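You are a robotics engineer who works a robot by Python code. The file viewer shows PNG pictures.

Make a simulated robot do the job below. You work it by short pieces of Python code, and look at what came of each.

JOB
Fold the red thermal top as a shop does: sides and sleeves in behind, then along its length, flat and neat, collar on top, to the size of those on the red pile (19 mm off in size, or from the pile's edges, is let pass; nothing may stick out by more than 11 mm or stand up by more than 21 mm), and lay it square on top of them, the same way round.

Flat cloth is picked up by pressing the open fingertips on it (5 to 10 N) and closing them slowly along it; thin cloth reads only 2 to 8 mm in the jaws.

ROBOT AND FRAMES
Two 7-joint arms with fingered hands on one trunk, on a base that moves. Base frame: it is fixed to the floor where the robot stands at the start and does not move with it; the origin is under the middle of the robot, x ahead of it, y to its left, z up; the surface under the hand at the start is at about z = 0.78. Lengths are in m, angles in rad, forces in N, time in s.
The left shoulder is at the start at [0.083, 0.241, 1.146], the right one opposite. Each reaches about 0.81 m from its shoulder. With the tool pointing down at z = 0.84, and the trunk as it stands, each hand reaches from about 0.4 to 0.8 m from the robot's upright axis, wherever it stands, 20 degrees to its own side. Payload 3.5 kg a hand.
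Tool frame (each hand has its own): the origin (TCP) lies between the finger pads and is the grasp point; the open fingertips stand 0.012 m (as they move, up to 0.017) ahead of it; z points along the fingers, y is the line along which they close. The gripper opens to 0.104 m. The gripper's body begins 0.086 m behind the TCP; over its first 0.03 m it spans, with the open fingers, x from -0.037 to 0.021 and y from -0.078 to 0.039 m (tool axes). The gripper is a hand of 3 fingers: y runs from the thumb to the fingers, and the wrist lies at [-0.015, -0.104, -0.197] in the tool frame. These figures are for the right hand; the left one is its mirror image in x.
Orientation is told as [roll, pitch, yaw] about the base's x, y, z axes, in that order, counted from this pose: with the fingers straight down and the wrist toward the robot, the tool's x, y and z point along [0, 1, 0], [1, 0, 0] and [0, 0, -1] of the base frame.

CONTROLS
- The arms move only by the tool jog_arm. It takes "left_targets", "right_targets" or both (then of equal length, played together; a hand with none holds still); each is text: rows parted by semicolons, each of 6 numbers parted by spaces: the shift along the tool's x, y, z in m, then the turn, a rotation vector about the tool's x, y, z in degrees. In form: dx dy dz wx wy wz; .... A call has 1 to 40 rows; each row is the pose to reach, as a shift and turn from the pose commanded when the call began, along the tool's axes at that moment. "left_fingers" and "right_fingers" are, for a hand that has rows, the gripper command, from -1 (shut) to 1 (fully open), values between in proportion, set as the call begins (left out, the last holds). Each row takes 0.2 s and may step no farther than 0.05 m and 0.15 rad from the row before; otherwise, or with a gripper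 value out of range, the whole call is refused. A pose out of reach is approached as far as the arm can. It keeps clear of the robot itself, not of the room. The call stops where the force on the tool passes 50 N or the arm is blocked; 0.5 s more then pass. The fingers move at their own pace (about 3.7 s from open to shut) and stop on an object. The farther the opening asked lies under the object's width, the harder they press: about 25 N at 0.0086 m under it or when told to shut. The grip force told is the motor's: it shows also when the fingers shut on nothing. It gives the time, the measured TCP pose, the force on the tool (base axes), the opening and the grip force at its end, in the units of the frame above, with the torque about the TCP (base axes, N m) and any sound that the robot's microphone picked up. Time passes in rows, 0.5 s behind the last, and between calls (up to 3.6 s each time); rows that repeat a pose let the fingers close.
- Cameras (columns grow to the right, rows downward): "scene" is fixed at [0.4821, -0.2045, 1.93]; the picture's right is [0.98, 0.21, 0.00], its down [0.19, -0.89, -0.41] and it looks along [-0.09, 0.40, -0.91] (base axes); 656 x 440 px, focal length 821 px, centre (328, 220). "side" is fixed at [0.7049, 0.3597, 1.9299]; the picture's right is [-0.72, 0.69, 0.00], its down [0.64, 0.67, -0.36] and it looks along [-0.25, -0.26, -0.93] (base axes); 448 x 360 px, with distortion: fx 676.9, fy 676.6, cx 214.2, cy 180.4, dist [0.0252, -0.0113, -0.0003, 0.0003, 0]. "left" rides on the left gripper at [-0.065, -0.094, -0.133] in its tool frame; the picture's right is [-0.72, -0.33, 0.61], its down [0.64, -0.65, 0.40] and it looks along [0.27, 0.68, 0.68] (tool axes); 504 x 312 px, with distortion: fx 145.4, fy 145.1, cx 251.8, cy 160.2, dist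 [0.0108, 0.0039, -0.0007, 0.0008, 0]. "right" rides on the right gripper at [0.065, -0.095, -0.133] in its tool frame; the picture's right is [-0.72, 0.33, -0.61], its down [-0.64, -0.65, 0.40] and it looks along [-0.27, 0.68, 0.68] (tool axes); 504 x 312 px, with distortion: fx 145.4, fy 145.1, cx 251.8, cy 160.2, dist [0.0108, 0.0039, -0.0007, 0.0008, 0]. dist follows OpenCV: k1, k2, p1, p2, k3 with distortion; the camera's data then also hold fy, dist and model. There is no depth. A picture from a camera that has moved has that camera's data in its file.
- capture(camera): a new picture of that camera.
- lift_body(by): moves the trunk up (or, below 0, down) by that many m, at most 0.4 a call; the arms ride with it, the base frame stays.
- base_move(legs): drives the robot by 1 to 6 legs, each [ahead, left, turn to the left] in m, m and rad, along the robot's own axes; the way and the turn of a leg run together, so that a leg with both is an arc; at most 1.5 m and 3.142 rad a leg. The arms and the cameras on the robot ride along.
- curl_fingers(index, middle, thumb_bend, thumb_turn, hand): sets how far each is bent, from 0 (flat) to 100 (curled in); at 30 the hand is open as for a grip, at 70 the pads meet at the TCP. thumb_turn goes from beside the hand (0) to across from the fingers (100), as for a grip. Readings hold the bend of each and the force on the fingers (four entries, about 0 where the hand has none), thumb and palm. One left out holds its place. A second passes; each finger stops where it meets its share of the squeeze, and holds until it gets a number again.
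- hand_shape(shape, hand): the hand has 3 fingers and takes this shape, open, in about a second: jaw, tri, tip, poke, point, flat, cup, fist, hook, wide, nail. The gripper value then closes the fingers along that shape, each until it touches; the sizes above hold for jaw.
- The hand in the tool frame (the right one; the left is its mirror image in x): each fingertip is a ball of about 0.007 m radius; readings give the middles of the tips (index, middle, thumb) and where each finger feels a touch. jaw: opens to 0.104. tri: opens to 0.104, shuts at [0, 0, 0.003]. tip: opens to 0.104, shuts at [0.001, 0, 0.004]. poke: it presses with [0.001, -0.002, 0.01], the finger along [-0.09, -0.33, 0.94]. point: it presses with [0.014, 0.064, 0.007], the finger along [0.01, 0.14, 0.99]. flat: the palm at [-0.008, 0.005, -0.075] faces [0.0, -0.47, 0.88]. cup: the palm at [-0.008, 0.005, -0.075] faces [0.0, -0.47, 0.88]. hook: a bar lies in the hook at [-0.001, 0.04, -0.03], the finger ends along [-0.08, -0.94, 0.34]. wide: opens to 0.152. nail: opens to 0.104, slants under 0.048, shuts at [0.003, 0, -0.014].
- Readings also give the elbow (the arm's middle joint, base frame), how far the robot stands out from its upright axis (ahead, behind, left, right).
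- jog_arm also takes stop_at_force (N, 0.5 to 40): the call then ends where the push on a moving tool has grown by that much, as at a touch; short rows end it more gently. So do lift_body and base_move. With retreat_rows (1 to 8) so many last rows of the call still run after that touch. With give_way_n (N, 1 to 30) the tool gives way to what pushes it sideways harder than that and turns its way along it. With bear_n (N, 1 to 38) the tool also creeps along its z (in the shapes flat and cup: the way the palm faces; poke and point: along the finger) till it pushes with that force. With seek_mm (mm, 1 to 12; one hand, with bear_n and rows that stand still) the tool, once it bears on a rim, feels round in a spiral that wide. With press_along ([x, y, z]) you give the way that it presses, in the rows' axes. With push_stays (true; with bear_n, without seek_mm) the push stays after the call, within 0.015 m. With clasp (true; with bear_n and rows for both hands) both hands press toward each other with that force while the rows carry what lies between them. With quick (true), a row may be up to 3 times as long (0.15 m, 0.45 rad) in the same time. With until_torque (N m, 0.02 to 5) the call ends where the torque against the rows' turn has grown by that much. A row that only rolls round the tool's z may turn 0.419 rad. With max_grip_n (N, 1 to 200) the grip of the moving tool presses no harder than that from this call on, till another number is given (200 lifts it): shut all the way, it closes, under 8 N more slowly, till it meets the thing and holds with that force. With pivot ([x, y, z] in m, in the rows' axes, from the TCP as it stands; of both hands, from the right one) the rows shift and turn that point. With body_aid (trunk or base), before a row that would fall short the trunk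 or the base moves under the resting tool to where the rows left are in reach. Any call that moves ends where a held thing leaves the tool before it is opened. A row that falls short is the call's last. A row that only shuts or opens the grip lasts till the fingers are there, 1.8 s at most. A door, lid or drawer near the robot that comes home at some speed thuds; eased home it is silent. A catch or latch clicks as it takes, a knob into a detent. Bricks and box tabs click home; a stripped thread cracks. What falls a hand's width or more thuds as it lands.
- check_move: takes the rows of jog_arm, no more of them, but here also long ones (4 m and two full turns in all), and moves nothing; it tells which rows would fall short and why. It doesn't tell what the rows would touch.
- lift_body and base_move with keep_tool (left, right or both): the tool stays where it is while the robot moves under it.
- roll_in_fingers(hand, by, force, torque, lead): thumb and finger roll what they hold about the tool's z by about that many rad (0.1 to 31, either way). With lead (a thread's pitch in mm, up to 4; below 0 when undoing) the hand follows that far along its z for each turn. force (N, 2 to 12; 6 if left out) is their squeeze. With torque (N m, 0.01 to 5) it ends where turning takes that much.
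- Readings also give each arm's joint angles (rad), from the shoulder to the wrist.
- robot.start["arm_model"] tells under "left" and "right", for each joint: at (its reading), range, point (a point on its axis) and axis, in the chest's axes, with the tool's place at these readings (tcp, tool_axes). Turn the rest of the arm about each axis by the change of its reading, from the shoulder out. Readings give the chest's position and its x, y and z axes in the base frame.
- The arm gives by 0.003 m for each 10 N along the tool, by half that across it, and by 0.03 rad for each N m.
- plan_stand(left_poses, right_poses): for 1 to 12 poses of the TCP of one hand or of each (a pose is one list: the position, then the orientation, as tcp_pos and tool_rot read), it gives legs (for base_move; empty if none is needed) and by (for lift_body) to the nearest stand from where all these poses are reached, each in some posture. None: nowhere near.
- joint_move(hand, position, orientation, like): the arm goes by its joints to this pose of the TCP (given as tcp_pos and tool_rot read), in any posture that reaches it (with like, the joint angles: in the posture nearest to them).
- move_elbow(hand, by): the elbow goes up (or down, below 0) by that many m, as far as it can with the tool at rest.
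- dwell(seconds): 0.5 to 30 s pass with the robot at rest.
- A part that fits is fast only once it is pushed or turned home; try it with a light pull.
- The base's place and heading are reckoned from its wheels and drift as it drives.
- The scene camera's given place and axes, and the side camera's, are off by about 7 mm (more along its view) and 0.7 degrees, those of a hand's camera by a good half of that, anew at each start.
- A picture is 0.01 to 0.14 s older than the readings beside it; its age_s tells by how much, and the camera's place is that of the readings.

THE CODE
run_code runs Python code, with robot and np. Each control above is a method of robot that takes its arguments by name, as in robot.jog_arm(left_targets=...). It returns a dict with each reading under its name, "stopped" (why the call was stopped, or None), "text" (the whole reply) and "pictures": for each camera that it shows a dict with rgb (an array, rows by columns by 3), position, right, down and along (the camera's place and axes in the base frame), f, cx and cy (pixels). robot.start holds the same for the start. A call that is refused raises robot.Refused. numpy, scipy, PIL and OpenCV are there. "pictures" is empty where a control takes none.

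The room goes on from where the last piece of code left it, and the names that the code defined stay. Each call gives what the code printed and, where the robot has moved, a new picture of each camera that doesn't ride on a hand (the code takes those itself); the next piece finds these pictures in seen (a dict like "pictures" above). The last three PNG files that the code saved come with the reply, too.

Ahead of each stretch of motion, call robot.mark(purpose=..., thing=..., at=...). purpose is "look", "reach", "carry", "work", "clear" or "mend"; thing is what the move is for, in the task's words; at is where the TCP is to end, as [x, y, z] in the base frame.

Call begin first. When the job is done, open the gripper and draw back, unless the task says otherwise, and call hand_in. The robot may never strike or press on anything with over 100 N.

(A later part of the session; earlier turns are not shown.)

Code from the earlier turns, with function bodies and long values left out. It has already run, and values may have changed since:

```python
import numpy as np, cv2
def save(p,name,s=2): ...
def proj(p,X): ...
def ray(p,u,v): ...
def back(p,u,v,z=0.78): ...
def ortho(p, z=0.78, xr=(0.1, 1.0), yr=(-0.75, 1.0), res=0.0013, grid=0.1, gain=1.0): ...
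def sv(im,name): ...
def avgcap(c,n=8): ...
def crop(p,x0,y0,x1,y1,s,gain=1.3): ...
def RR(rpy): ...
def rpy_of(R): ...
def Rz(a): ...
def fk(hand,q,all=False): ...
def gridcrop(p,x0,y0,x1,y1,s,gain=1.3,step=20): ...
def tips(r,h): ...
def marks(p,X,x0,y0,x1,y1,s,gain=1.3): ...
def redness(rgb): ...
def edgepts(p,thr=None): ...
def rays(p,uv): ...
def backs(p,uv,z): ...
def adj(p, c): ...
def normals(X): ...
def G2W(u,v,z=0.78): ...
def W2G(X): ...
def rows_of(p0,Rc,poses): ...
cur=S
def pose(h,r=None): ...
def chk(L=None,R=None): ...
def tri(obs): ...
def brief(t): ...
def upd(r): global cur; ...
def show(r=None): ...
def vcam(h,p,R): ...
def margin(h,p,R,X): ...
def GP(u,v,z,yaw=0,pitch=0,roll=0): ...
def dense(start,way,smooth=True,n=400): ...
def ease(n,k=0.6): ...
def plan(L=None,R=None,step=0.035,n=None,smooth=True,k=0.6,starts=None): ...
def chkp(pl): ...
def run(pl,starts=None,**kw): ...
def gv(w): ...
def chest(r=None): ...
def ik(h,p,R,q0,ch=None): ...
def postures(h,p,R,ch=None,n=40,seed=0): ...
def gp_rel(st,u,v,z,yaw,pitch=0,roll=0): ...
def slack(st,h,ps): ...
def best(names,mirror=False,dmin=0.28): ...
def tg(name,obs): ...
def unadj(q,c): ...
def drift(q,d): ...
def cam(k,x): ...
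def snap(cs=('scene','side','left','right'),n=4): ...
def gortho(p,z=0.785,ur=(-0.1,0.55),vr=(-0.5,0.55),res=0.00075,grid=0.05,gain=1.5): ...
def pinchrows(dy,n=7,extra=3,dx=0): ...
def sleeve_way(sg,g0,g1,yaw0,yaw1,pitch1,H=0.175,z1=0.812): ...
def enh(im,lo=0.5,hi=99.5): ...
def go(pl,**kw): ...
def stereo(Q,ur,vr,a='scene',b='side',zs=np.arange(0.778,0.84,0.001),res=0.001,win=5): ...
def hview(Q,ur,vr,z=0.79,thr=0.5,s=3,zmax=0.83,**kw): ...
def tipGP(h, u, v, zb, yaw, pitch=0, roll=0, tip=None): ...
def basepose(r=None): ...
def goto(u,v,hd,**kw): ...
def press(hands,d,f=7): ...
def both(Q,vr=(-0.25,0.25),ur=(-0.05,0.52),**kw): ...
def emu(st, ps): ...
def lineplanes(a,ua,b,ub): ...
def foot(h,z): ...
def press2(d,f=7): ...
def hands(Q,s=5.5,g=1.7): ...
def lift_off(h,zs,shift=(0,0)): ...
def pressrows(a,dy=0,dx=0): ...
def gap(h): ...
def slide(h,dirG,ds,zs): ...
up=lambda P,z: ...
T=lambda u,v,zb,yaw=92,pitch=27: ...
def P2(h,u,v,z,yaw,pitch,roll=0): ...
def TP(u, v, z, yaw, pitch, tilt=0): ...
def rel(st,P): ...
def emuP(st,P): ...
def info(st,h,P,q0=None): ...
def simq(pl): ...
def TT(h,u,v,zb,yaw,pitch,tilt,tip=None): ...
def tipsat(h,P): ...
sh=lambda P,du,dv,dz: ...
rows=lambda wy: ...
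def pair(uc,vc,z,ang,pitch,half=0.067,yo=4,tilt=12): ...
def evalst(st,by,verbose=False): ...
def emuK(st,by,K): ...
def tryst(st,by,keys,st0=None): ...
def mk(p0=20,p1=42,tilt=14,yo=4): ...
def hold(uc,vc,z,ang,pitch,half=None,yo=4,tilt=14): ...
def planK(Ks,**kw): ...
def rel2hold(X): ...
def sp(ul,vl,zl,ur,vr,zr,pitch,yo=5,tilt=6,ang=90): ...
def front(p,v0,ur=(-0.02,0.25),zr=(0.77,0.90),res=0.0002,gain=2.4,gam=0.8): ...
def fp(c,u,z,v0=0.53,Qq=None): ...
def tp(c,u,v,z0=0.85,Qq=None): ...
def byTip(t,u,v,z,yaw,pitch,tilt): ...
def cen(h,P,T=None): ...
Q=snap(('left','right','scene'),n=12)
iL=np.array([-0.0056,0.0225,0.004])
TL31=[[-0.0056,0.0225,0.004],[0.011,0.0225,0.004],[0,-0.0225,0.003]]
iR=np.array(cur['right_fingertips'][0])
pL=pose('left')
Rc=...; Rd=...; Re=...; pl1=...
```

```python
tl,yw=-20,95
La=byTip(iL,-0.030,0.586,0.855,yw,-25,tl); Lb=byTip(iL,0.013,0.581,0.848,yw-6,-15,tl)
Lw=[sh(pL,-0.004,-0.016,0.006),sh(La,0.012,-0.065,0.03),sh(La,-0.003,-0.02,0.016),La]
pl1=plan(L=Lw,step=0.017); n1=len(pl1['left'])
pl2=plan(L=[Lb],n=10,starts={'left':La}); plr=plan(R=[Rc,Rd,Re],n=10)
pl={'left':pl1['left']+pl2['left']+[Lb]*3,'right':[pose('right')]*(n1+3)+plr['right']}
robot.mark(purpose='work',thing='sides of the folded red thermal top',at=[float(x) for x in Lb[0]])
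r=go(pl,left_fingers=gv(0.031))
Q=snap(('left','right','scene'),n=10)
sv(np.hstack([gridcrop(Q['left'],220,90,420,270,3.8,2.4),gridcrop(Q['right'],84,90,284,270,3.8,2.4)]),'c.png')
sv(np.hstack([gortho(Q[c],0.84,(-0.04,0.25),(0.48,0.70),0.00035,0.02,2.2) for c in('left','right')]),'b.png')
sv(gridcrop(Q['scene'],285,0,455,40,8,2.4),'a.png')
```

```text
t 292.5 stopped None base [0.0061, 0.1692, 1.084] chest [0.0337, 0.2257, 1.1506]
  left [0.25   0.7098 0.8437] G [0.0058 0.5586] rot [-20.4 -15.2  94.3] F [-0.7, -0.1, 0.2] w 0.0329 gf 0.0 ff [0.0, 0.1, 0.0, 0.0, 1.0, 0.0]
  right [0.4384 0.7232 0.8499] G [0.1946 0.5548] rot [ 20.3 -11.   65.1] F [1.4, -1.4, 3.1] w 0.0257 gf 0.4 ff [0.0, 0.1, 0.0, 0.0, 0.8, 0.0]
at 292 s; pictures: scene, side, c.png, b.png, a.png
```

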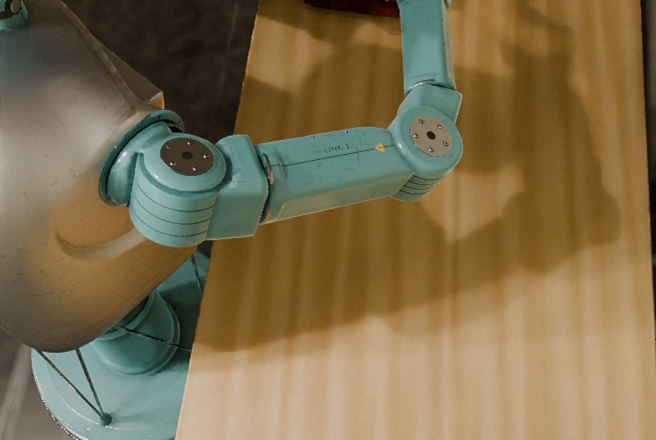

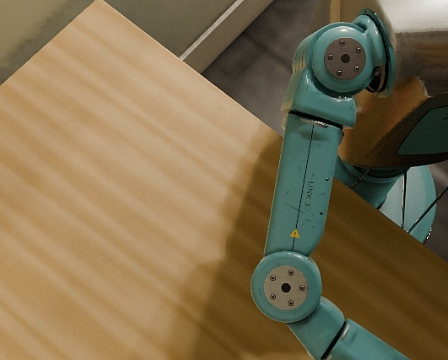

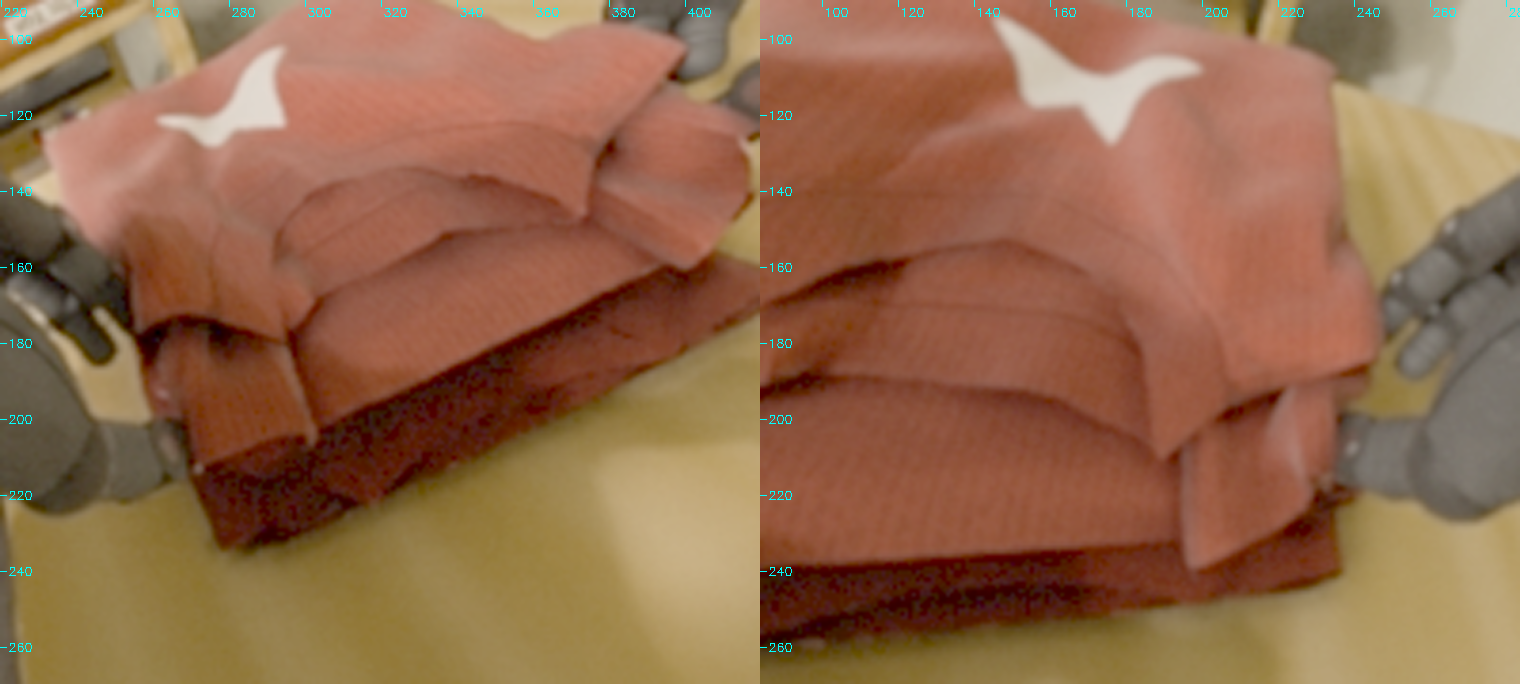

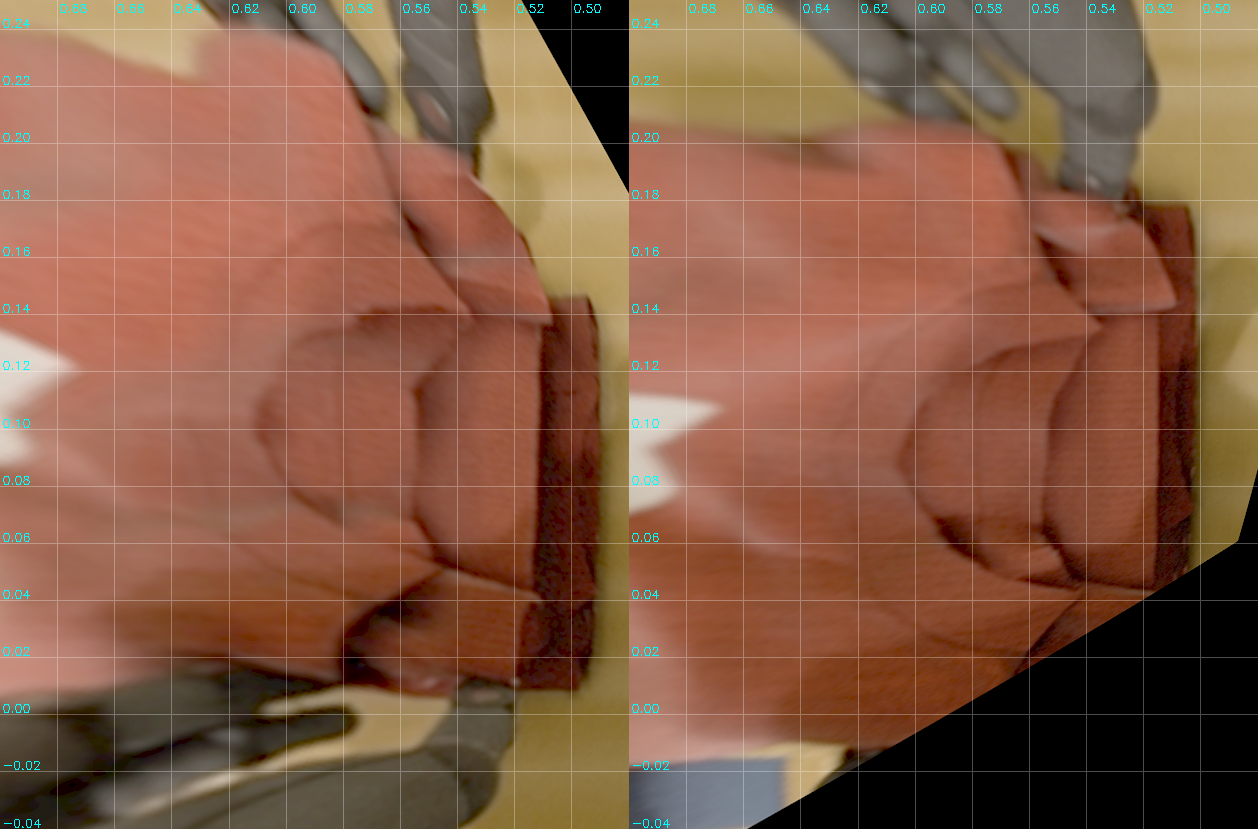

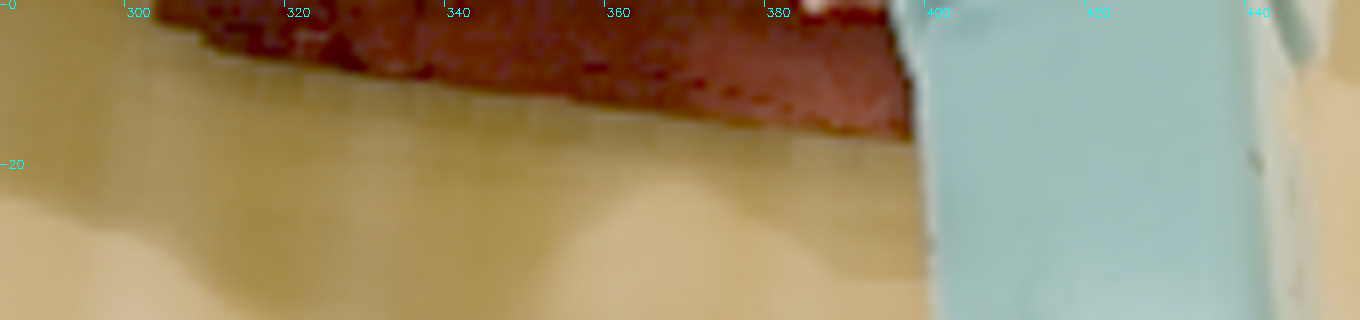

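```python
import inspect
show()
PL,PR=pose('left'),pose('right')
K=[{'left':sh(PL,-0.016,-0.004,0.004),'right':sh(PR,0.02,-0.004,0.006)},
   {'left':sh(PL,-0.016,-0.03,0.03),'right':sh(PR,0.024,-0.03,0.03)},
   sp(0.03,0.475,0.895,0.2,0.475,0.895,-36)]
pl=planK(K,step=0.014)
print(len(pl['left']),chkp(pl))
for i in range(0,len(pl['left']),2):
    print(cen('left',pl['left'][i])[::2],cen('right',pl['right'][i])[::2])
```

```text
t 292.5 stopped None base [0.0061, 0.1692, 1.084] chest [0.0337, 0.2257, 1.1506]
  left [0.25   0.7098 0.8437] G [0.0058 0.5586] rot [-20.4 -15.2  94.3] F [-0.7, -0.1, 0.2] w 0.0329 gf 0.0 ff [0.0, 0.1, 0.0, 0.0, 1.0, 0.0]
  right [0.4384 0.7232 0.8499] G [0.1946 0.5548] rot [ 20.3 -11.   65.1] F [1.4, -1.4, 3.1] w 0.0257 gf 0.4 ff [0.0, 0.1, 0.0, 0.0, 0.8, 0.0]
20 every row is in reach
[([0.008, 0.58], 0.848), ([0.002, 0.536], 0.835)] [([0.207, 0.574], 0.853), ([0.193, 0.538], 0.845)]
[([-0.002, 0.577], 0.852), ([-0.008, 0.533], 0.839)] [([0.22, 0.57], 0.859), ([0.206, 0.533], 0.851)]
[([-0.003, 0.565], 0.864), ([-0.008, 0.521], 0.851)] [([0.223, 0.549], 0.879), ([0.209, 0.513], 0.871)]
[([-0.002, 0.55], 0.878), ([-0.008, 0.506], 0.865)] [([0.221, 0.536], 0.886), ([0.209, 0.499], 0.876)]
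[([0.0, 0.537], 0.886), ([-0.006, 0.494], 0.87)] [([0.218, 0.523], 0.892), ([0.21, 0.486], 0.879)]
[([0.006, 0.525], 0.893), ([-0.001, 0.483], 0.874)] [([0.214, 0.512], 0.896), ([0.21, 0.475], 0.881)]
[([0.013, 0.514], 0.898), ([0.006, 0.473], 0.877)] [([0.209, 0.503], 0.9), ([0.209, 0.467], 0.882)]
[([0.021, 0.505], 0.902), ([0.014, 0.466], 0.879)] [([0.204, 0.497], 0.902), ([0.207, 0.462], 0.882)]
[([0.03, 0.499], 0.904), ([0.022, 0.461], 0.879)] [([0.199, 0.494], 0.903), ([0.205, 0.461], 0.882)]
[([0.036, 0.496], 0.905), ([0.028, 0.459], 0.879)] [([0.194, 0.493], 0.904), ([0.203, 0.46], 0.882)]
at 292 s; pictures: scene, side
```

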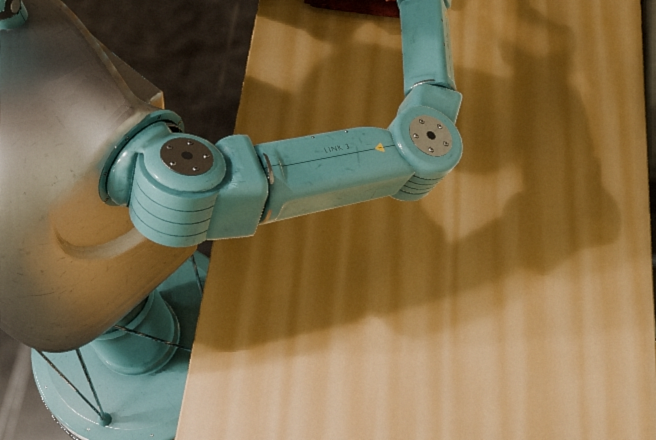

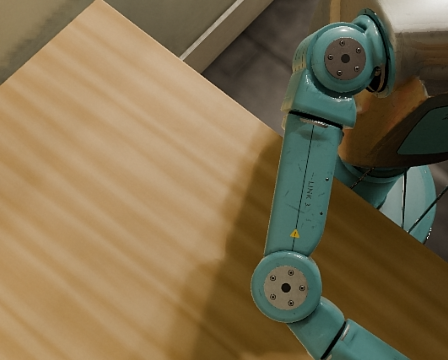

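```python
robot.mark(purpose='clear',thing='red thermal top',at=list(map(float,K[-1]['right'][0])))
r=go(pl,left_fingers=gv(0.05),right_fingers=gv(0.05))
if r and r['stopped']:
    print('stopped',r['stopped'])
Q=snap()
sv(np.vstack([front(Q['left'],0.53,(-0.03,0.25),(0.77,0.90)),front(Q['right'],0.53,(-0.03,0.25),(0.77,0.90))]),'a.png')
sv(np.hstack([gortho(Q[c],0.86,(-0.04,0.26),(0.47,0.79),0.0004,0.02,2.2) for c in('left','right')]),'b.png')
```

```text
t 297.1 stopped None base [0.0061, 0.1692, 1.084] chest [0.0339, 0.2261, 1.151]
  left [0.2817 0.6295 0.8952] G [0.0301 0.4757] rot [ -5.7 -35.5  89.7] F [-0.2, 1.5, -0.2] w 0.0499 gf 0.1 ff [0.0, 0.0, 0.0, 0.0, 0.1, 0.0]
  right [0.4509 0.6451 0.8911] G [0.2    0.4759] rot [  5.9 -35.9 100.3] F [0.6, 0.7, -0.2] w 0.0496 gf 0.1 ff [0.0, 0.0, 0.0, 0.1, 0.0, 0.0]
at 297 s; pictures: scene, side, a.png, b.png
```

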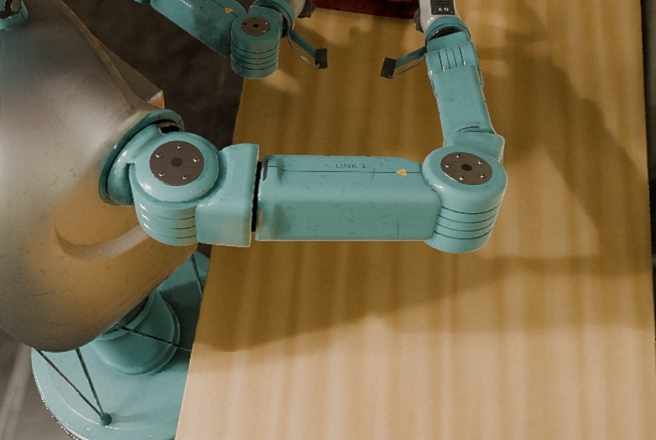

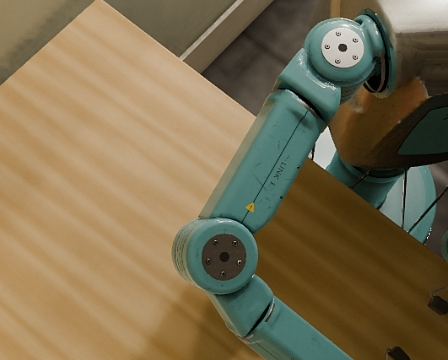

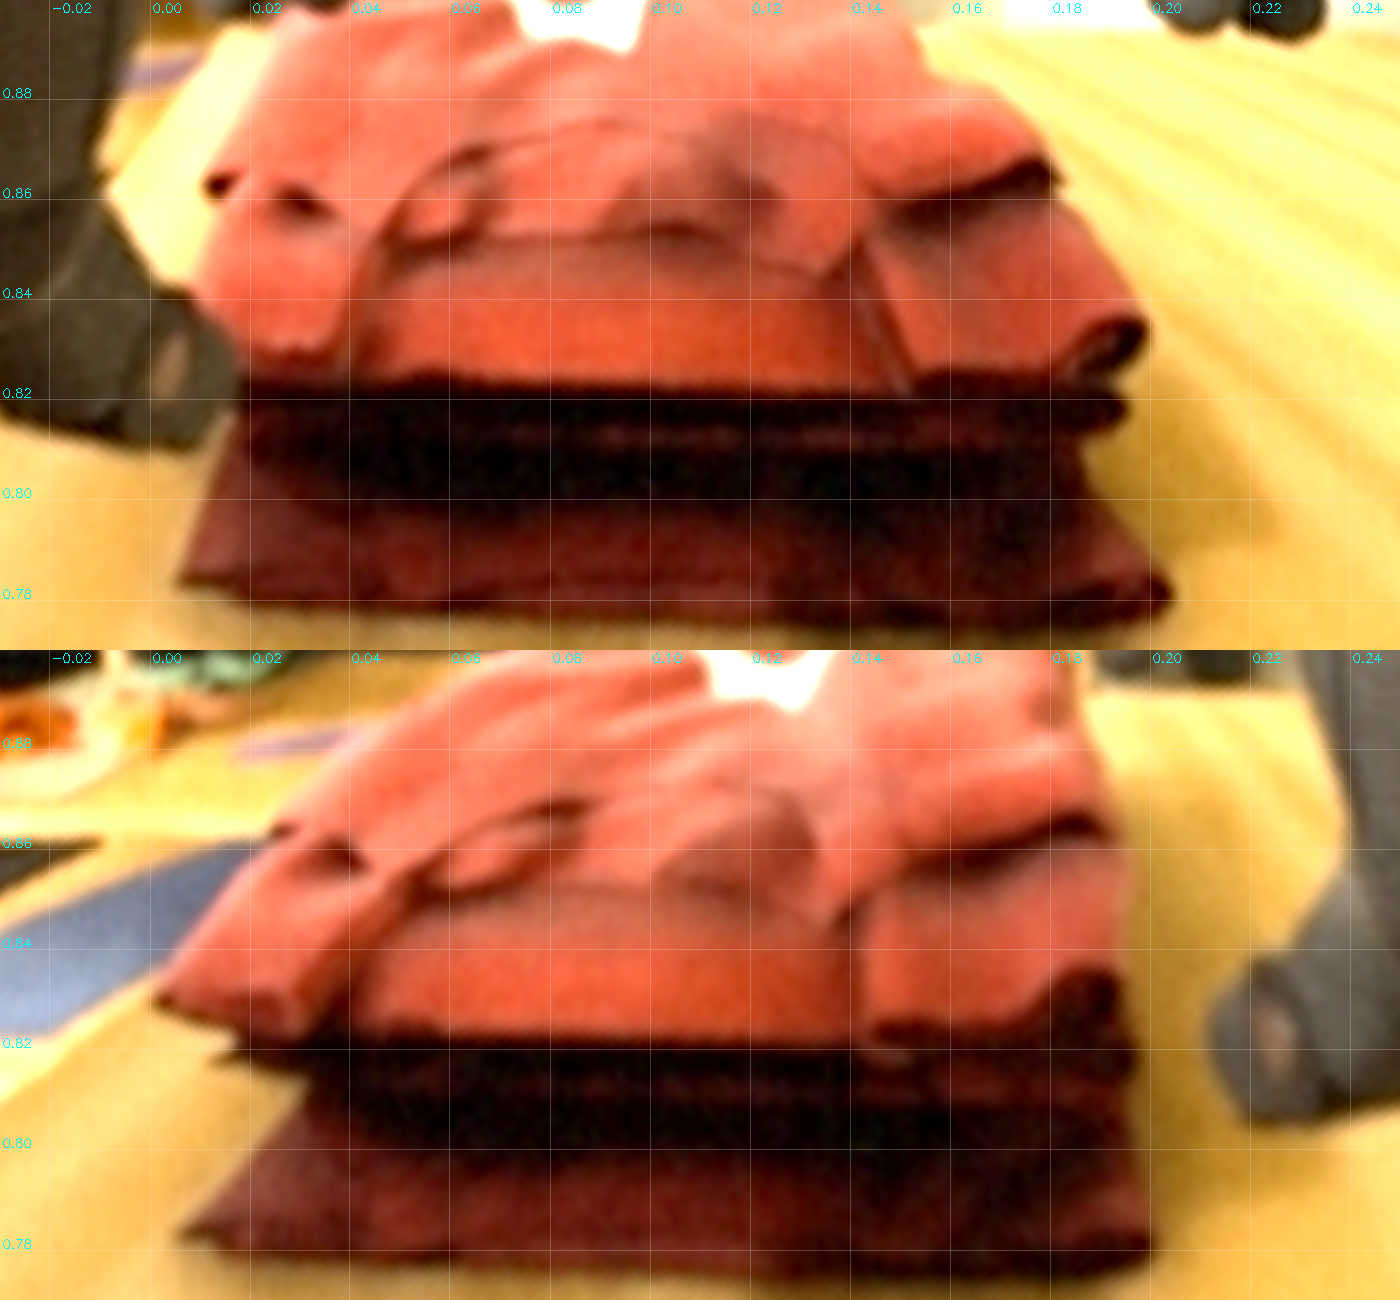

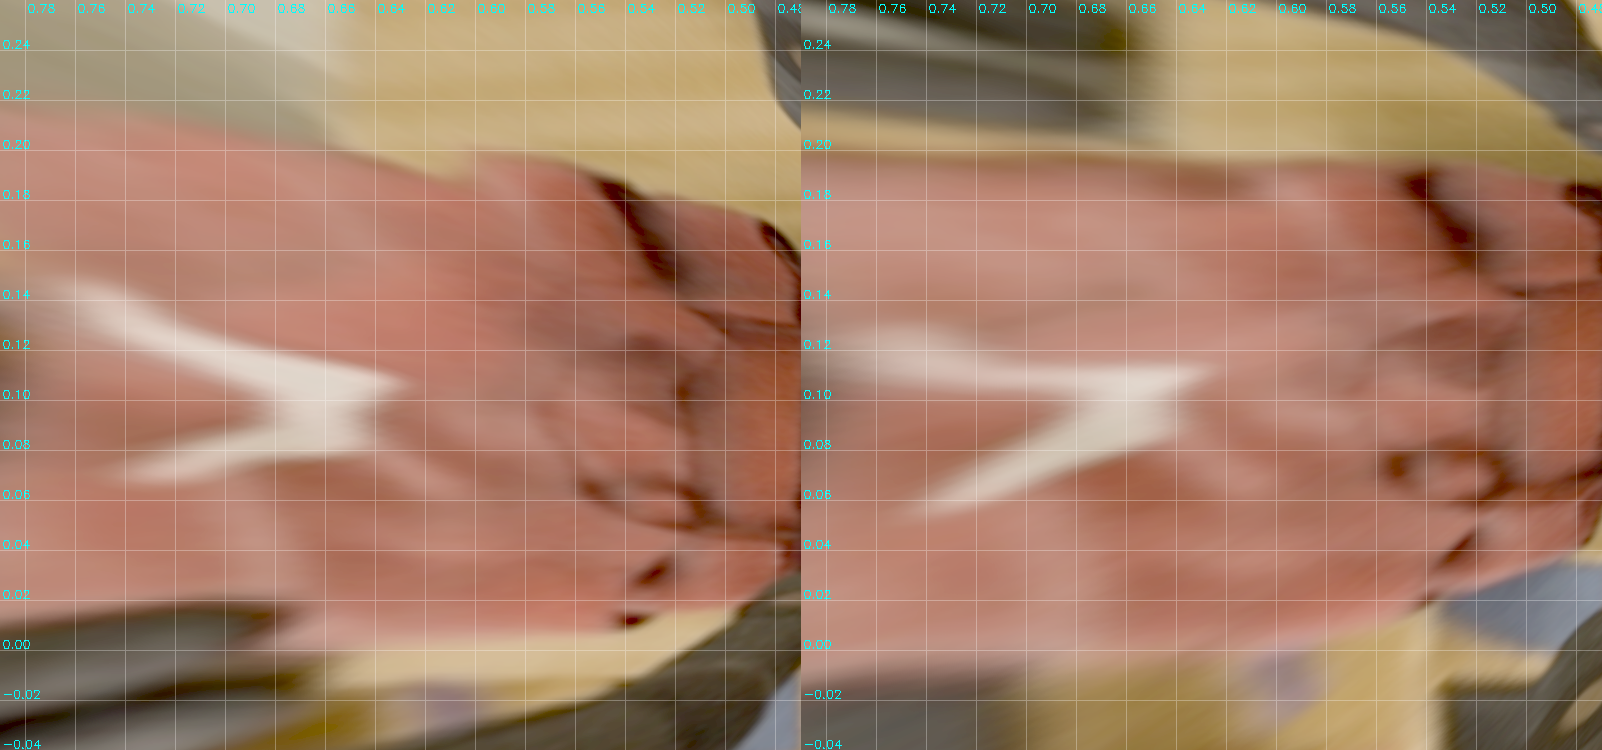

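```python
def T2(xl,yl,xr,yr,v0=0.53,u0=-0.03,z0=0.90,res=0.0002,off=650):
    X,e=tri([fp('left',u0+xl*res,z0-yl*res,v0),fp('right',u0+xr*res,z0-(yr-off)*res,v0)])
    return W2G(X).round(4),X[2],np.abs(e).max()
F={'R hem corner':(1147,330,1120,985),'R flap inner':(912,392,870,1035),'L flap inner':(335,365,300,1035),'R shoulder':(1060,182,1105,835),'L shoulder':(207,187,272,832),'R collar':(820,278,830,928),'L collar':(400,243,415,895),
'pile R bottom':(1172,595,1160,1250),'pile L bottom':(177,580,177,1235),'pile R upper':(1130,410,1140,1060),'Lhole':(300,200,345,855),'neck back':(670,228,710,882),'neck front':(620,122,690,785)}
for k,v in F.items(): print(k,T2(*v))
sv(np.vstack([gridcrop(Q['left'],150,130,330,260,6,2.0),gridcrop(Q['right'],174,130,354,260,6,2.0)]),'a.png')
```

```text
R hem corner (array([0.1924, 0.5181]), np.float64(0.84), np.float64(0.3))
R flap inner (array([0.1456, 0.5128]), np.float64(0.8326), np.float64(0.3))
L flap inner (array([0.0387, 0.5169]), np.float64(0.8327), np.float64(1.0))
R shoulder (array([0.1938, 0.5525]), np.float64(0.8541), np.float64(0.1))
L shoulder (array([0.0035, 0.5613]), np.float64(0.8503), np.float64(0.4))
R collar (array([0.1354, 0.5345]), np.float64(0.8422), np.float64(0.0))
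L collar (array([0.0495, 0.5367]), np.float64(0.8481), np.float64(0.1))
pile R bottom (array([0.201 , 0.5243]), np.float64(0.7851), np.float64(0.2))
pile L bottom (array([0.0052, 0.5304]), np.float64(0.7832), np.float64(0.3))
pile R upper (array([0.1987, 0.5347]), np.float64(0.8151), np.float64(0.0))
Lhole (array([0.0263, 0.5517]), np.float64(0.8503), np.float64(0.2))
neck back (array([0.1073, 0.5493]), np.float64(0.8453), np.float64(0.1))
neck front (array([0.0985, 0.5663]), np.float64(0.8613), np.float64(0.5))
at 297 s; pictures: a.png
```

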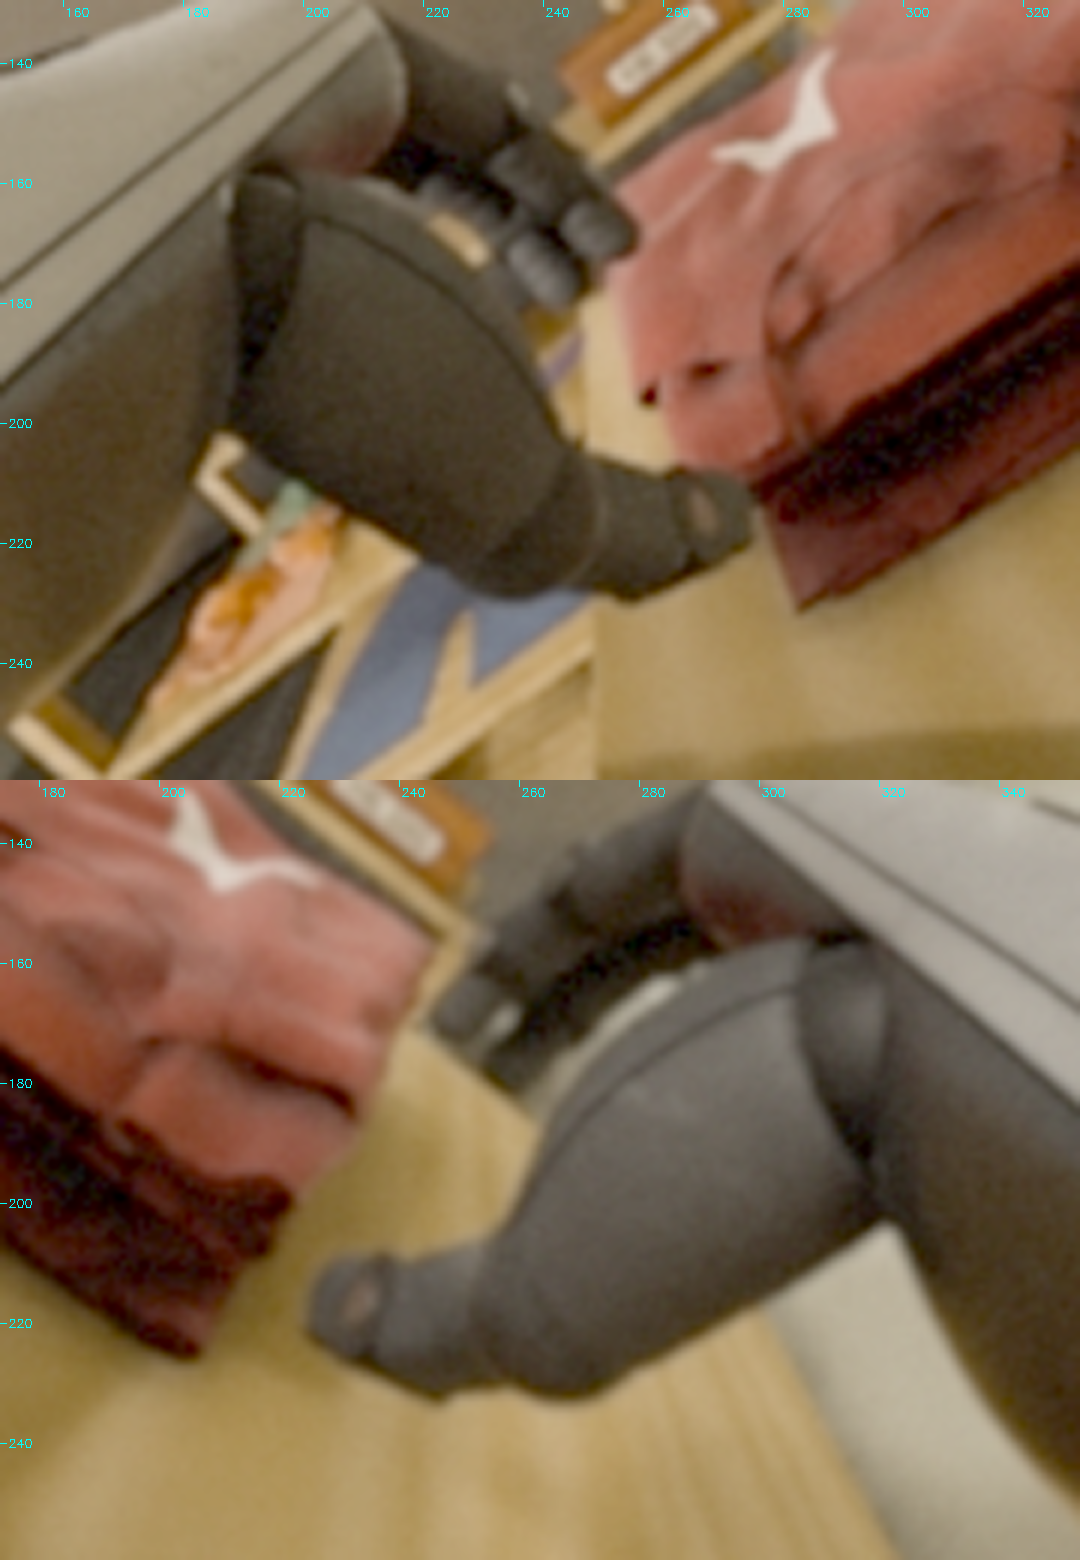

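```python
Q=snap(n=16)
sv(np.vstack([front(Q[c],0.53,(-0.03,0.25),(0.77,0.85),gain=9,gam=0.7) for c in('left','right')]),'a.png')
sv(gridcrop(Q['scene'],290,0,440,40,10,4.0),'b.png')
for c in('left','right','scene'): print(c,W2G(Q[c]['position']).round(3),Q[c]['position'][2].round(3))
```

```text
left [0.067 0.311] 0.954
right [0.165 0.317] 0.949
scene [ 0.159 -0.379] 1.926
at 297 s; pictures: a.png, b.png
```

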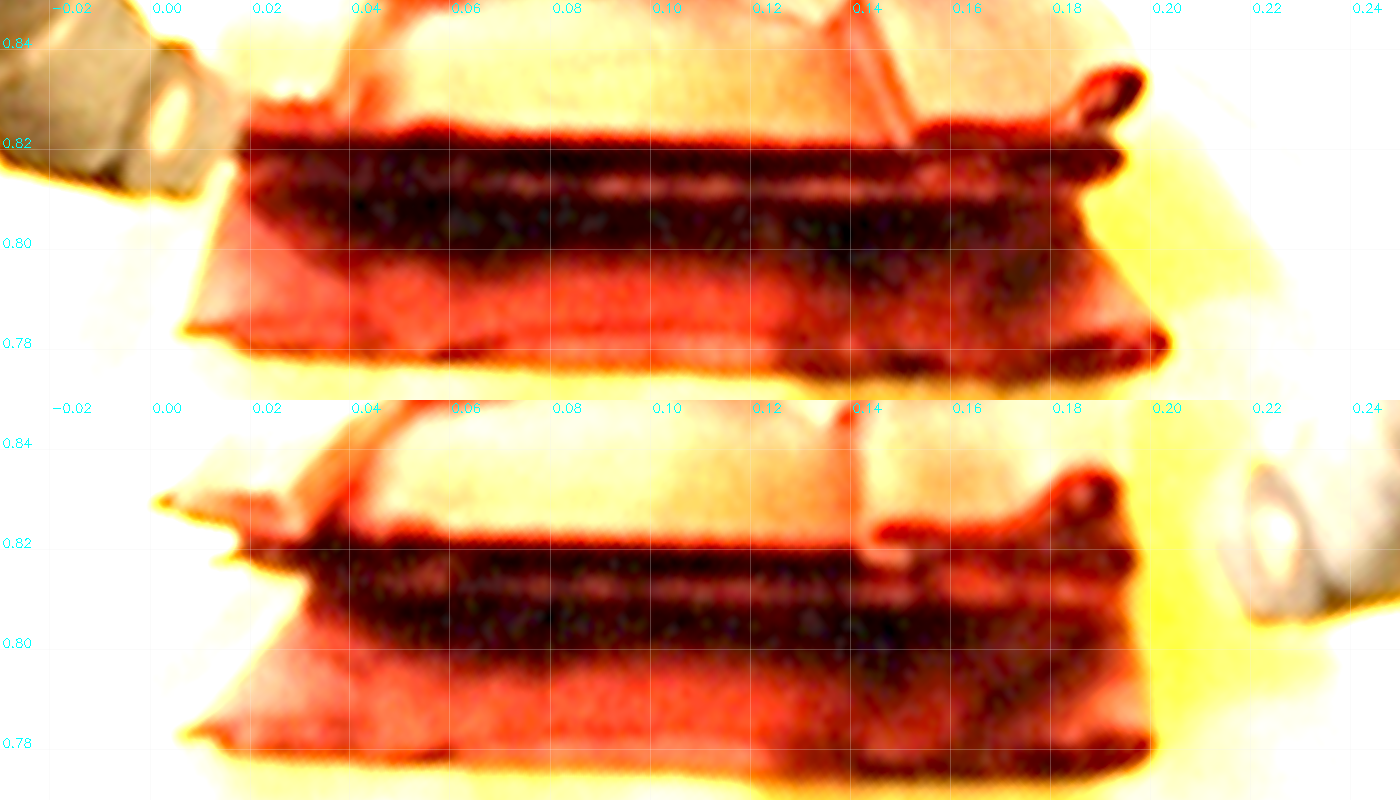

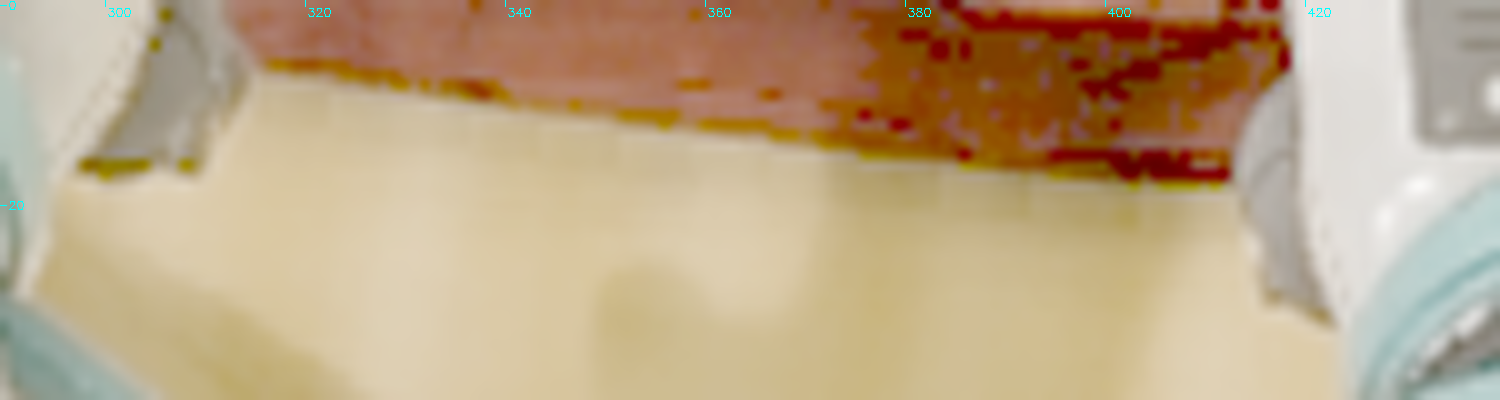

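```python
print(np.round(cur['left_fingertips'],4),np.round(cur['right_fingertips'],4))
sv(np.vstack([np.hstack([front(Q[c],0.55,(-0.01,0.075),(0.81,0.875),res=0.000125,gain=2.0,gam=1.0),front(Q[c],0.55,(0.12,0.21),(0.81,0.875),res=0.000125,gain=2.0,gam=1.0)]) for c in('left','right')]),'a.png')
```

```text
[[-0.0059  0.0328  0.0037]
 [ 0.011   0.0318  0.0036]
 [ 0.0007 -0.033   0.0025]] [[ 0.0065  0.0313  0.0036]
 [-0.0109  0.0323  0.0044]
 [ 0.0003 -0.0336  0.0027]]
at 297 s; pictures: a.png
```

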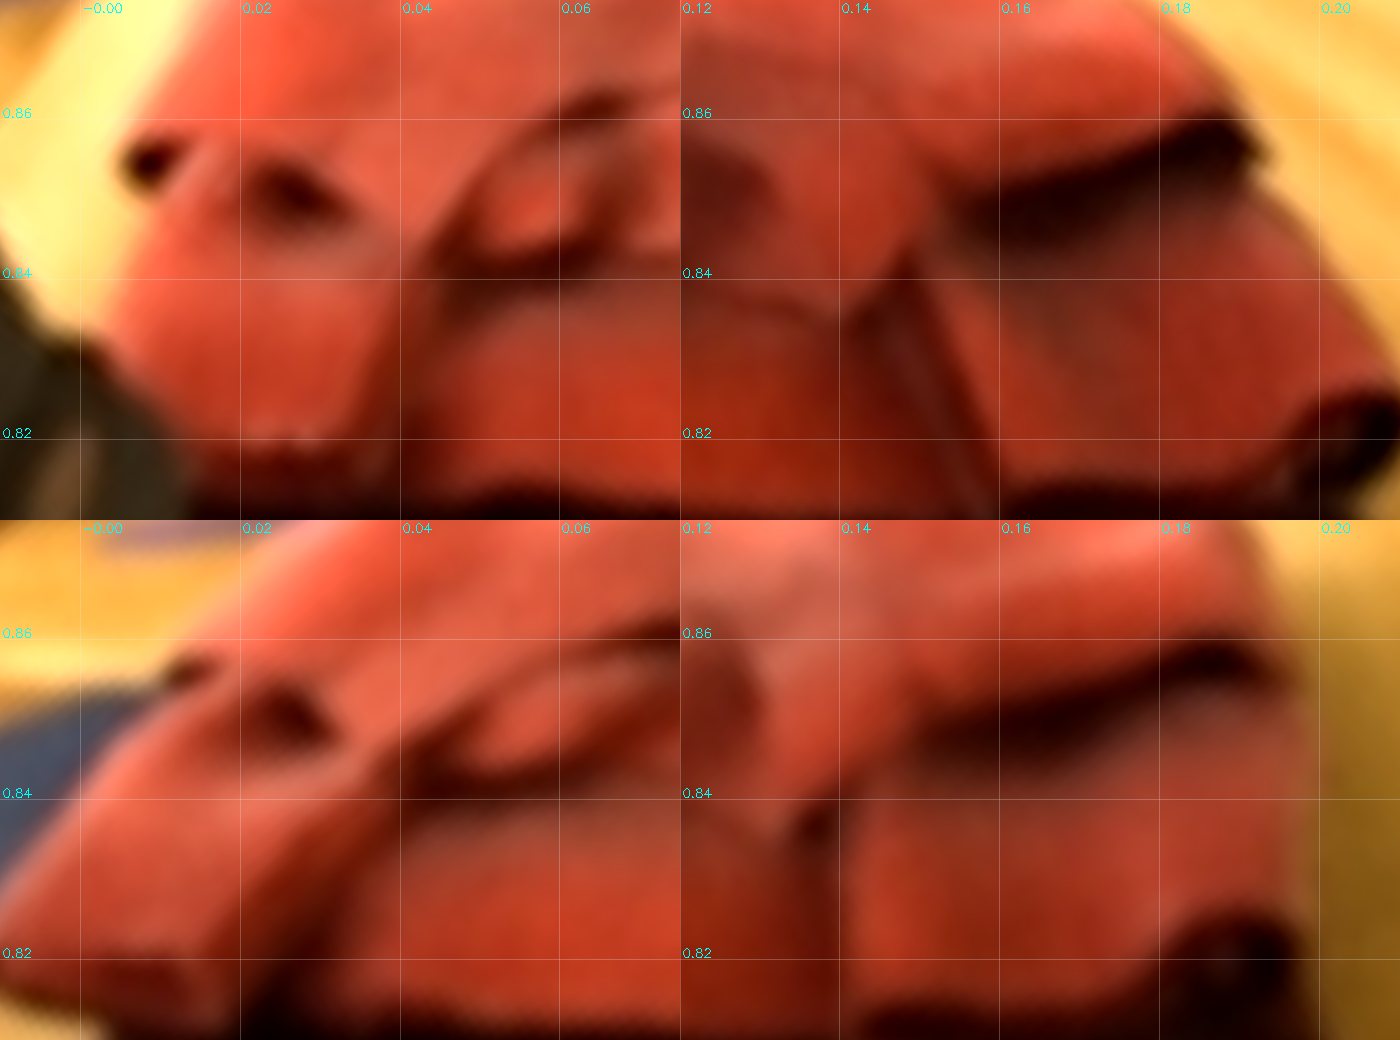

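```python
def thb(w): return np.array([0.0,-(w/2+0.008),0.0027])
def tipsw(h,w):
    s=1 if h=='right' else -1
    return np.array([[0.006*s,w/2+0.007,0.0037],[-0.011*s,w/2+0.007,0.004],[0,-(w/2+0.008),0.0027]])
oL=(81,-40,-14); oR=(97,-40,12)
def TH(l,r,w): return {'left':byTip(thb(w),*l,*oL),'right':byTip(thb(w),*r,*oR)}
w0=0.044
K=[TH((0.052,0.500,0.856),(0.168,0.505,0.860),w0),TH((0.058,0.527,0.8415),(0.164,0.533,0.8475),w0),TH((0.060,0.553,0.840),(0.163,0.556,0.845),w0)]
pl=planK(K,step=0.009)
print(len(pl['left']),chkp(pl))
for h,c in (('left',[-0.065,-0.094,-0.133]),('right',[0.065,-0.095,-0.133])):
    P=K[-1][h]; x=P[0]+P[1]@np.array(c); print(h,'cam',W2G(x).round(3),x[2].round(3),cen(h,P,tipsw(h,w0)))
for i in range(0,len(pl['left'])):
    print(cen('left',pl['left'][i],tipsw('left',w0))[::2],cen('right',pl['right'][i],tipsw('right',w0))[::2])
```

```text
14 every row is in reach
left cam [0.067 0.406] 0.912 [([0.073, 0.596], 0.878), ([0.057, 0.602], 0.875), ([0.06, 0.553], 0.84)]
right cam [0.145 0.409] 0.915 [([0.151, 0.6], 0.883), ([0.168, 0.604], 0.88), ([0.163, 0.556], 0.845)]
[([0.041, 0.503], 0.909), ([0.03, 0.456], 0.875)] [([0.188, 0.504], 0.906), ([0.198, 0.457], 0.871)]
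[([0.044, 0.507], 0.908), ([0.033, 0.46], 0.873)] [([0.183, 0.508], 0.906), ([0.194, 0.461], 0.871)]
[([0.048, 0.512], 0.906), ([0.037, 0.466], 0.871)] [([0.178, 0.514], 0.905), ([0.188, 0.467], 0.87)]
[([0.053, 0.518], 0.904), ([0.041, 0.472], 0.868)] [([0.172, 0.52], 0.904), ([0.183, 0.475], 0.868)]
[([0.057, 0.525], 0.902), ([0.045, 0.48], 0.865)] [([0.166, 0.528], 0.903), ([0.177, 0.483], 0.866)]
[([0.061, 0.533], 0.898), ([0.048, 0.489], 0.861)] [([0.161, 0.537], 0.901), ([0.173, 0.492], 0.864)]
[([0.064, 0.542], 0.895), ([0.052, 0.498], 0.857)] [([0.157, 0.546], 0.899), ([0.169, 0.502], 0.861)]
[([0.067, 0.551], 0.89), ([0.054, 0.508], 0.851)] [([0.155, 0.555], 0.896), ([0.167, 0.511], 0.857)]
[([0.069, 0.56], 0.883), ([0.056, 0.517], 0.845)] [([0.154, 0.565], 0.89), ([0.165, 0.521], 0.852)]
[([0.071, 0.57], 0.88), ([0.058, 0.526], 0.842)] [([0.153, 0.574], 0.886), ([0.164, 0.53], 0.848)]
[([0.072, 0.578], 0.879), ([0.059, 0.535], 0.841)] [([0.152, 0.582], 0.885), ([0.164, 0.538], 0.847)]
[([0.072, 0.586], 0.879), ([0.059, 0.542], 0.84)] [([0.152, 0.59], 0.884), ([0.163, 0.546], 0.846)]
[([0.073, 0.592], 0.878), ([0.06, 0.549], 0.84)] [([0.152, 0.596], 0.883), ([0.163, 0.552], 0.845)]
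[([0.073, 0.596], 0.878), ([0.06, 0.553], 0.84)] [([0.151, 0.6], 0.883), ([0.163, 0.556], 0.845)]
at 297 s; pictures: scene, side
```

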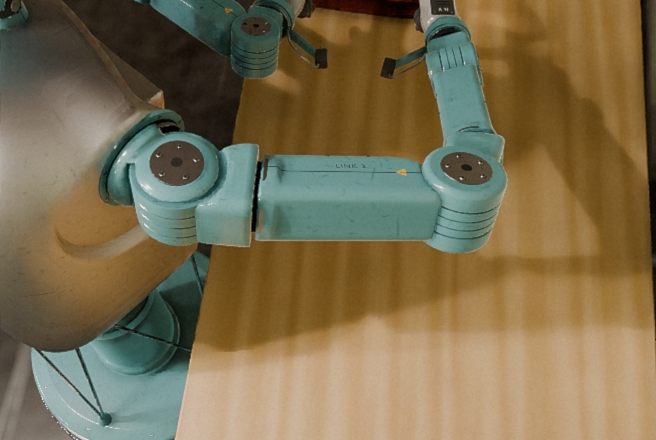

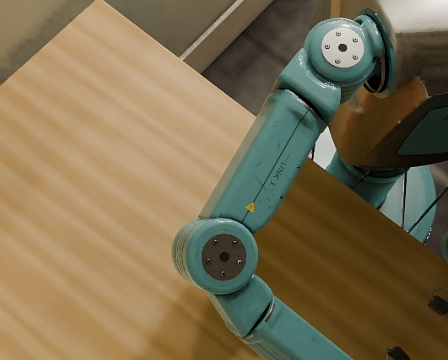

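```python
robot.mark(purpose='reach',thing='shoulders of the red thermal top',at=list(map(float,K[-1]['right'][0])))
r=go(pl,left_fingers=gv(w0),right_fingers=gv(w0))
print(cen('left',pose('left')),cen('right',pose('right')))
Q=snap()
sv(np.vstack([front(Q[c],0.55,(-0.03,0.25),(0.77,0.90),gain=2.2) for c in('left','right')]),'a.png')
```

```text
t 300.3 stopped None base [0.006, 0.1692, 1.084] chest [0.0337, 0.2254, 1.1509]
  left [0.3051 0.729  0.8627] G [0.0624 0.5727] rot [-14.3 -39.8  86.5] F [-0.1, -1.7, 2.6] w 0.0428 gf 0.0 ff [0.1, 0.1, 0.1, 0.0, 0.0, 0.0]
  right [0.402  0.7421 0.8671] G [0.1601 0.5769] rot [ 12.1 -40.  102.2] F [1.4, -0.4, 0.3] w 0.0425 gf 0.1 ff [0.1, 0.0, 0.0, 0.1, 0.0, 0.0]
[([0.072, 0.593], 0.879), ([0.057, 0.601], 0.876), ([0.06, 0.552], 0.841)] [([0.151, 0.6], 0.884), ([0.167, 0.604], 0.881), ([0.162, 0.557], 0.845)]
at 300 s; pictures: scene, side, a.png
```

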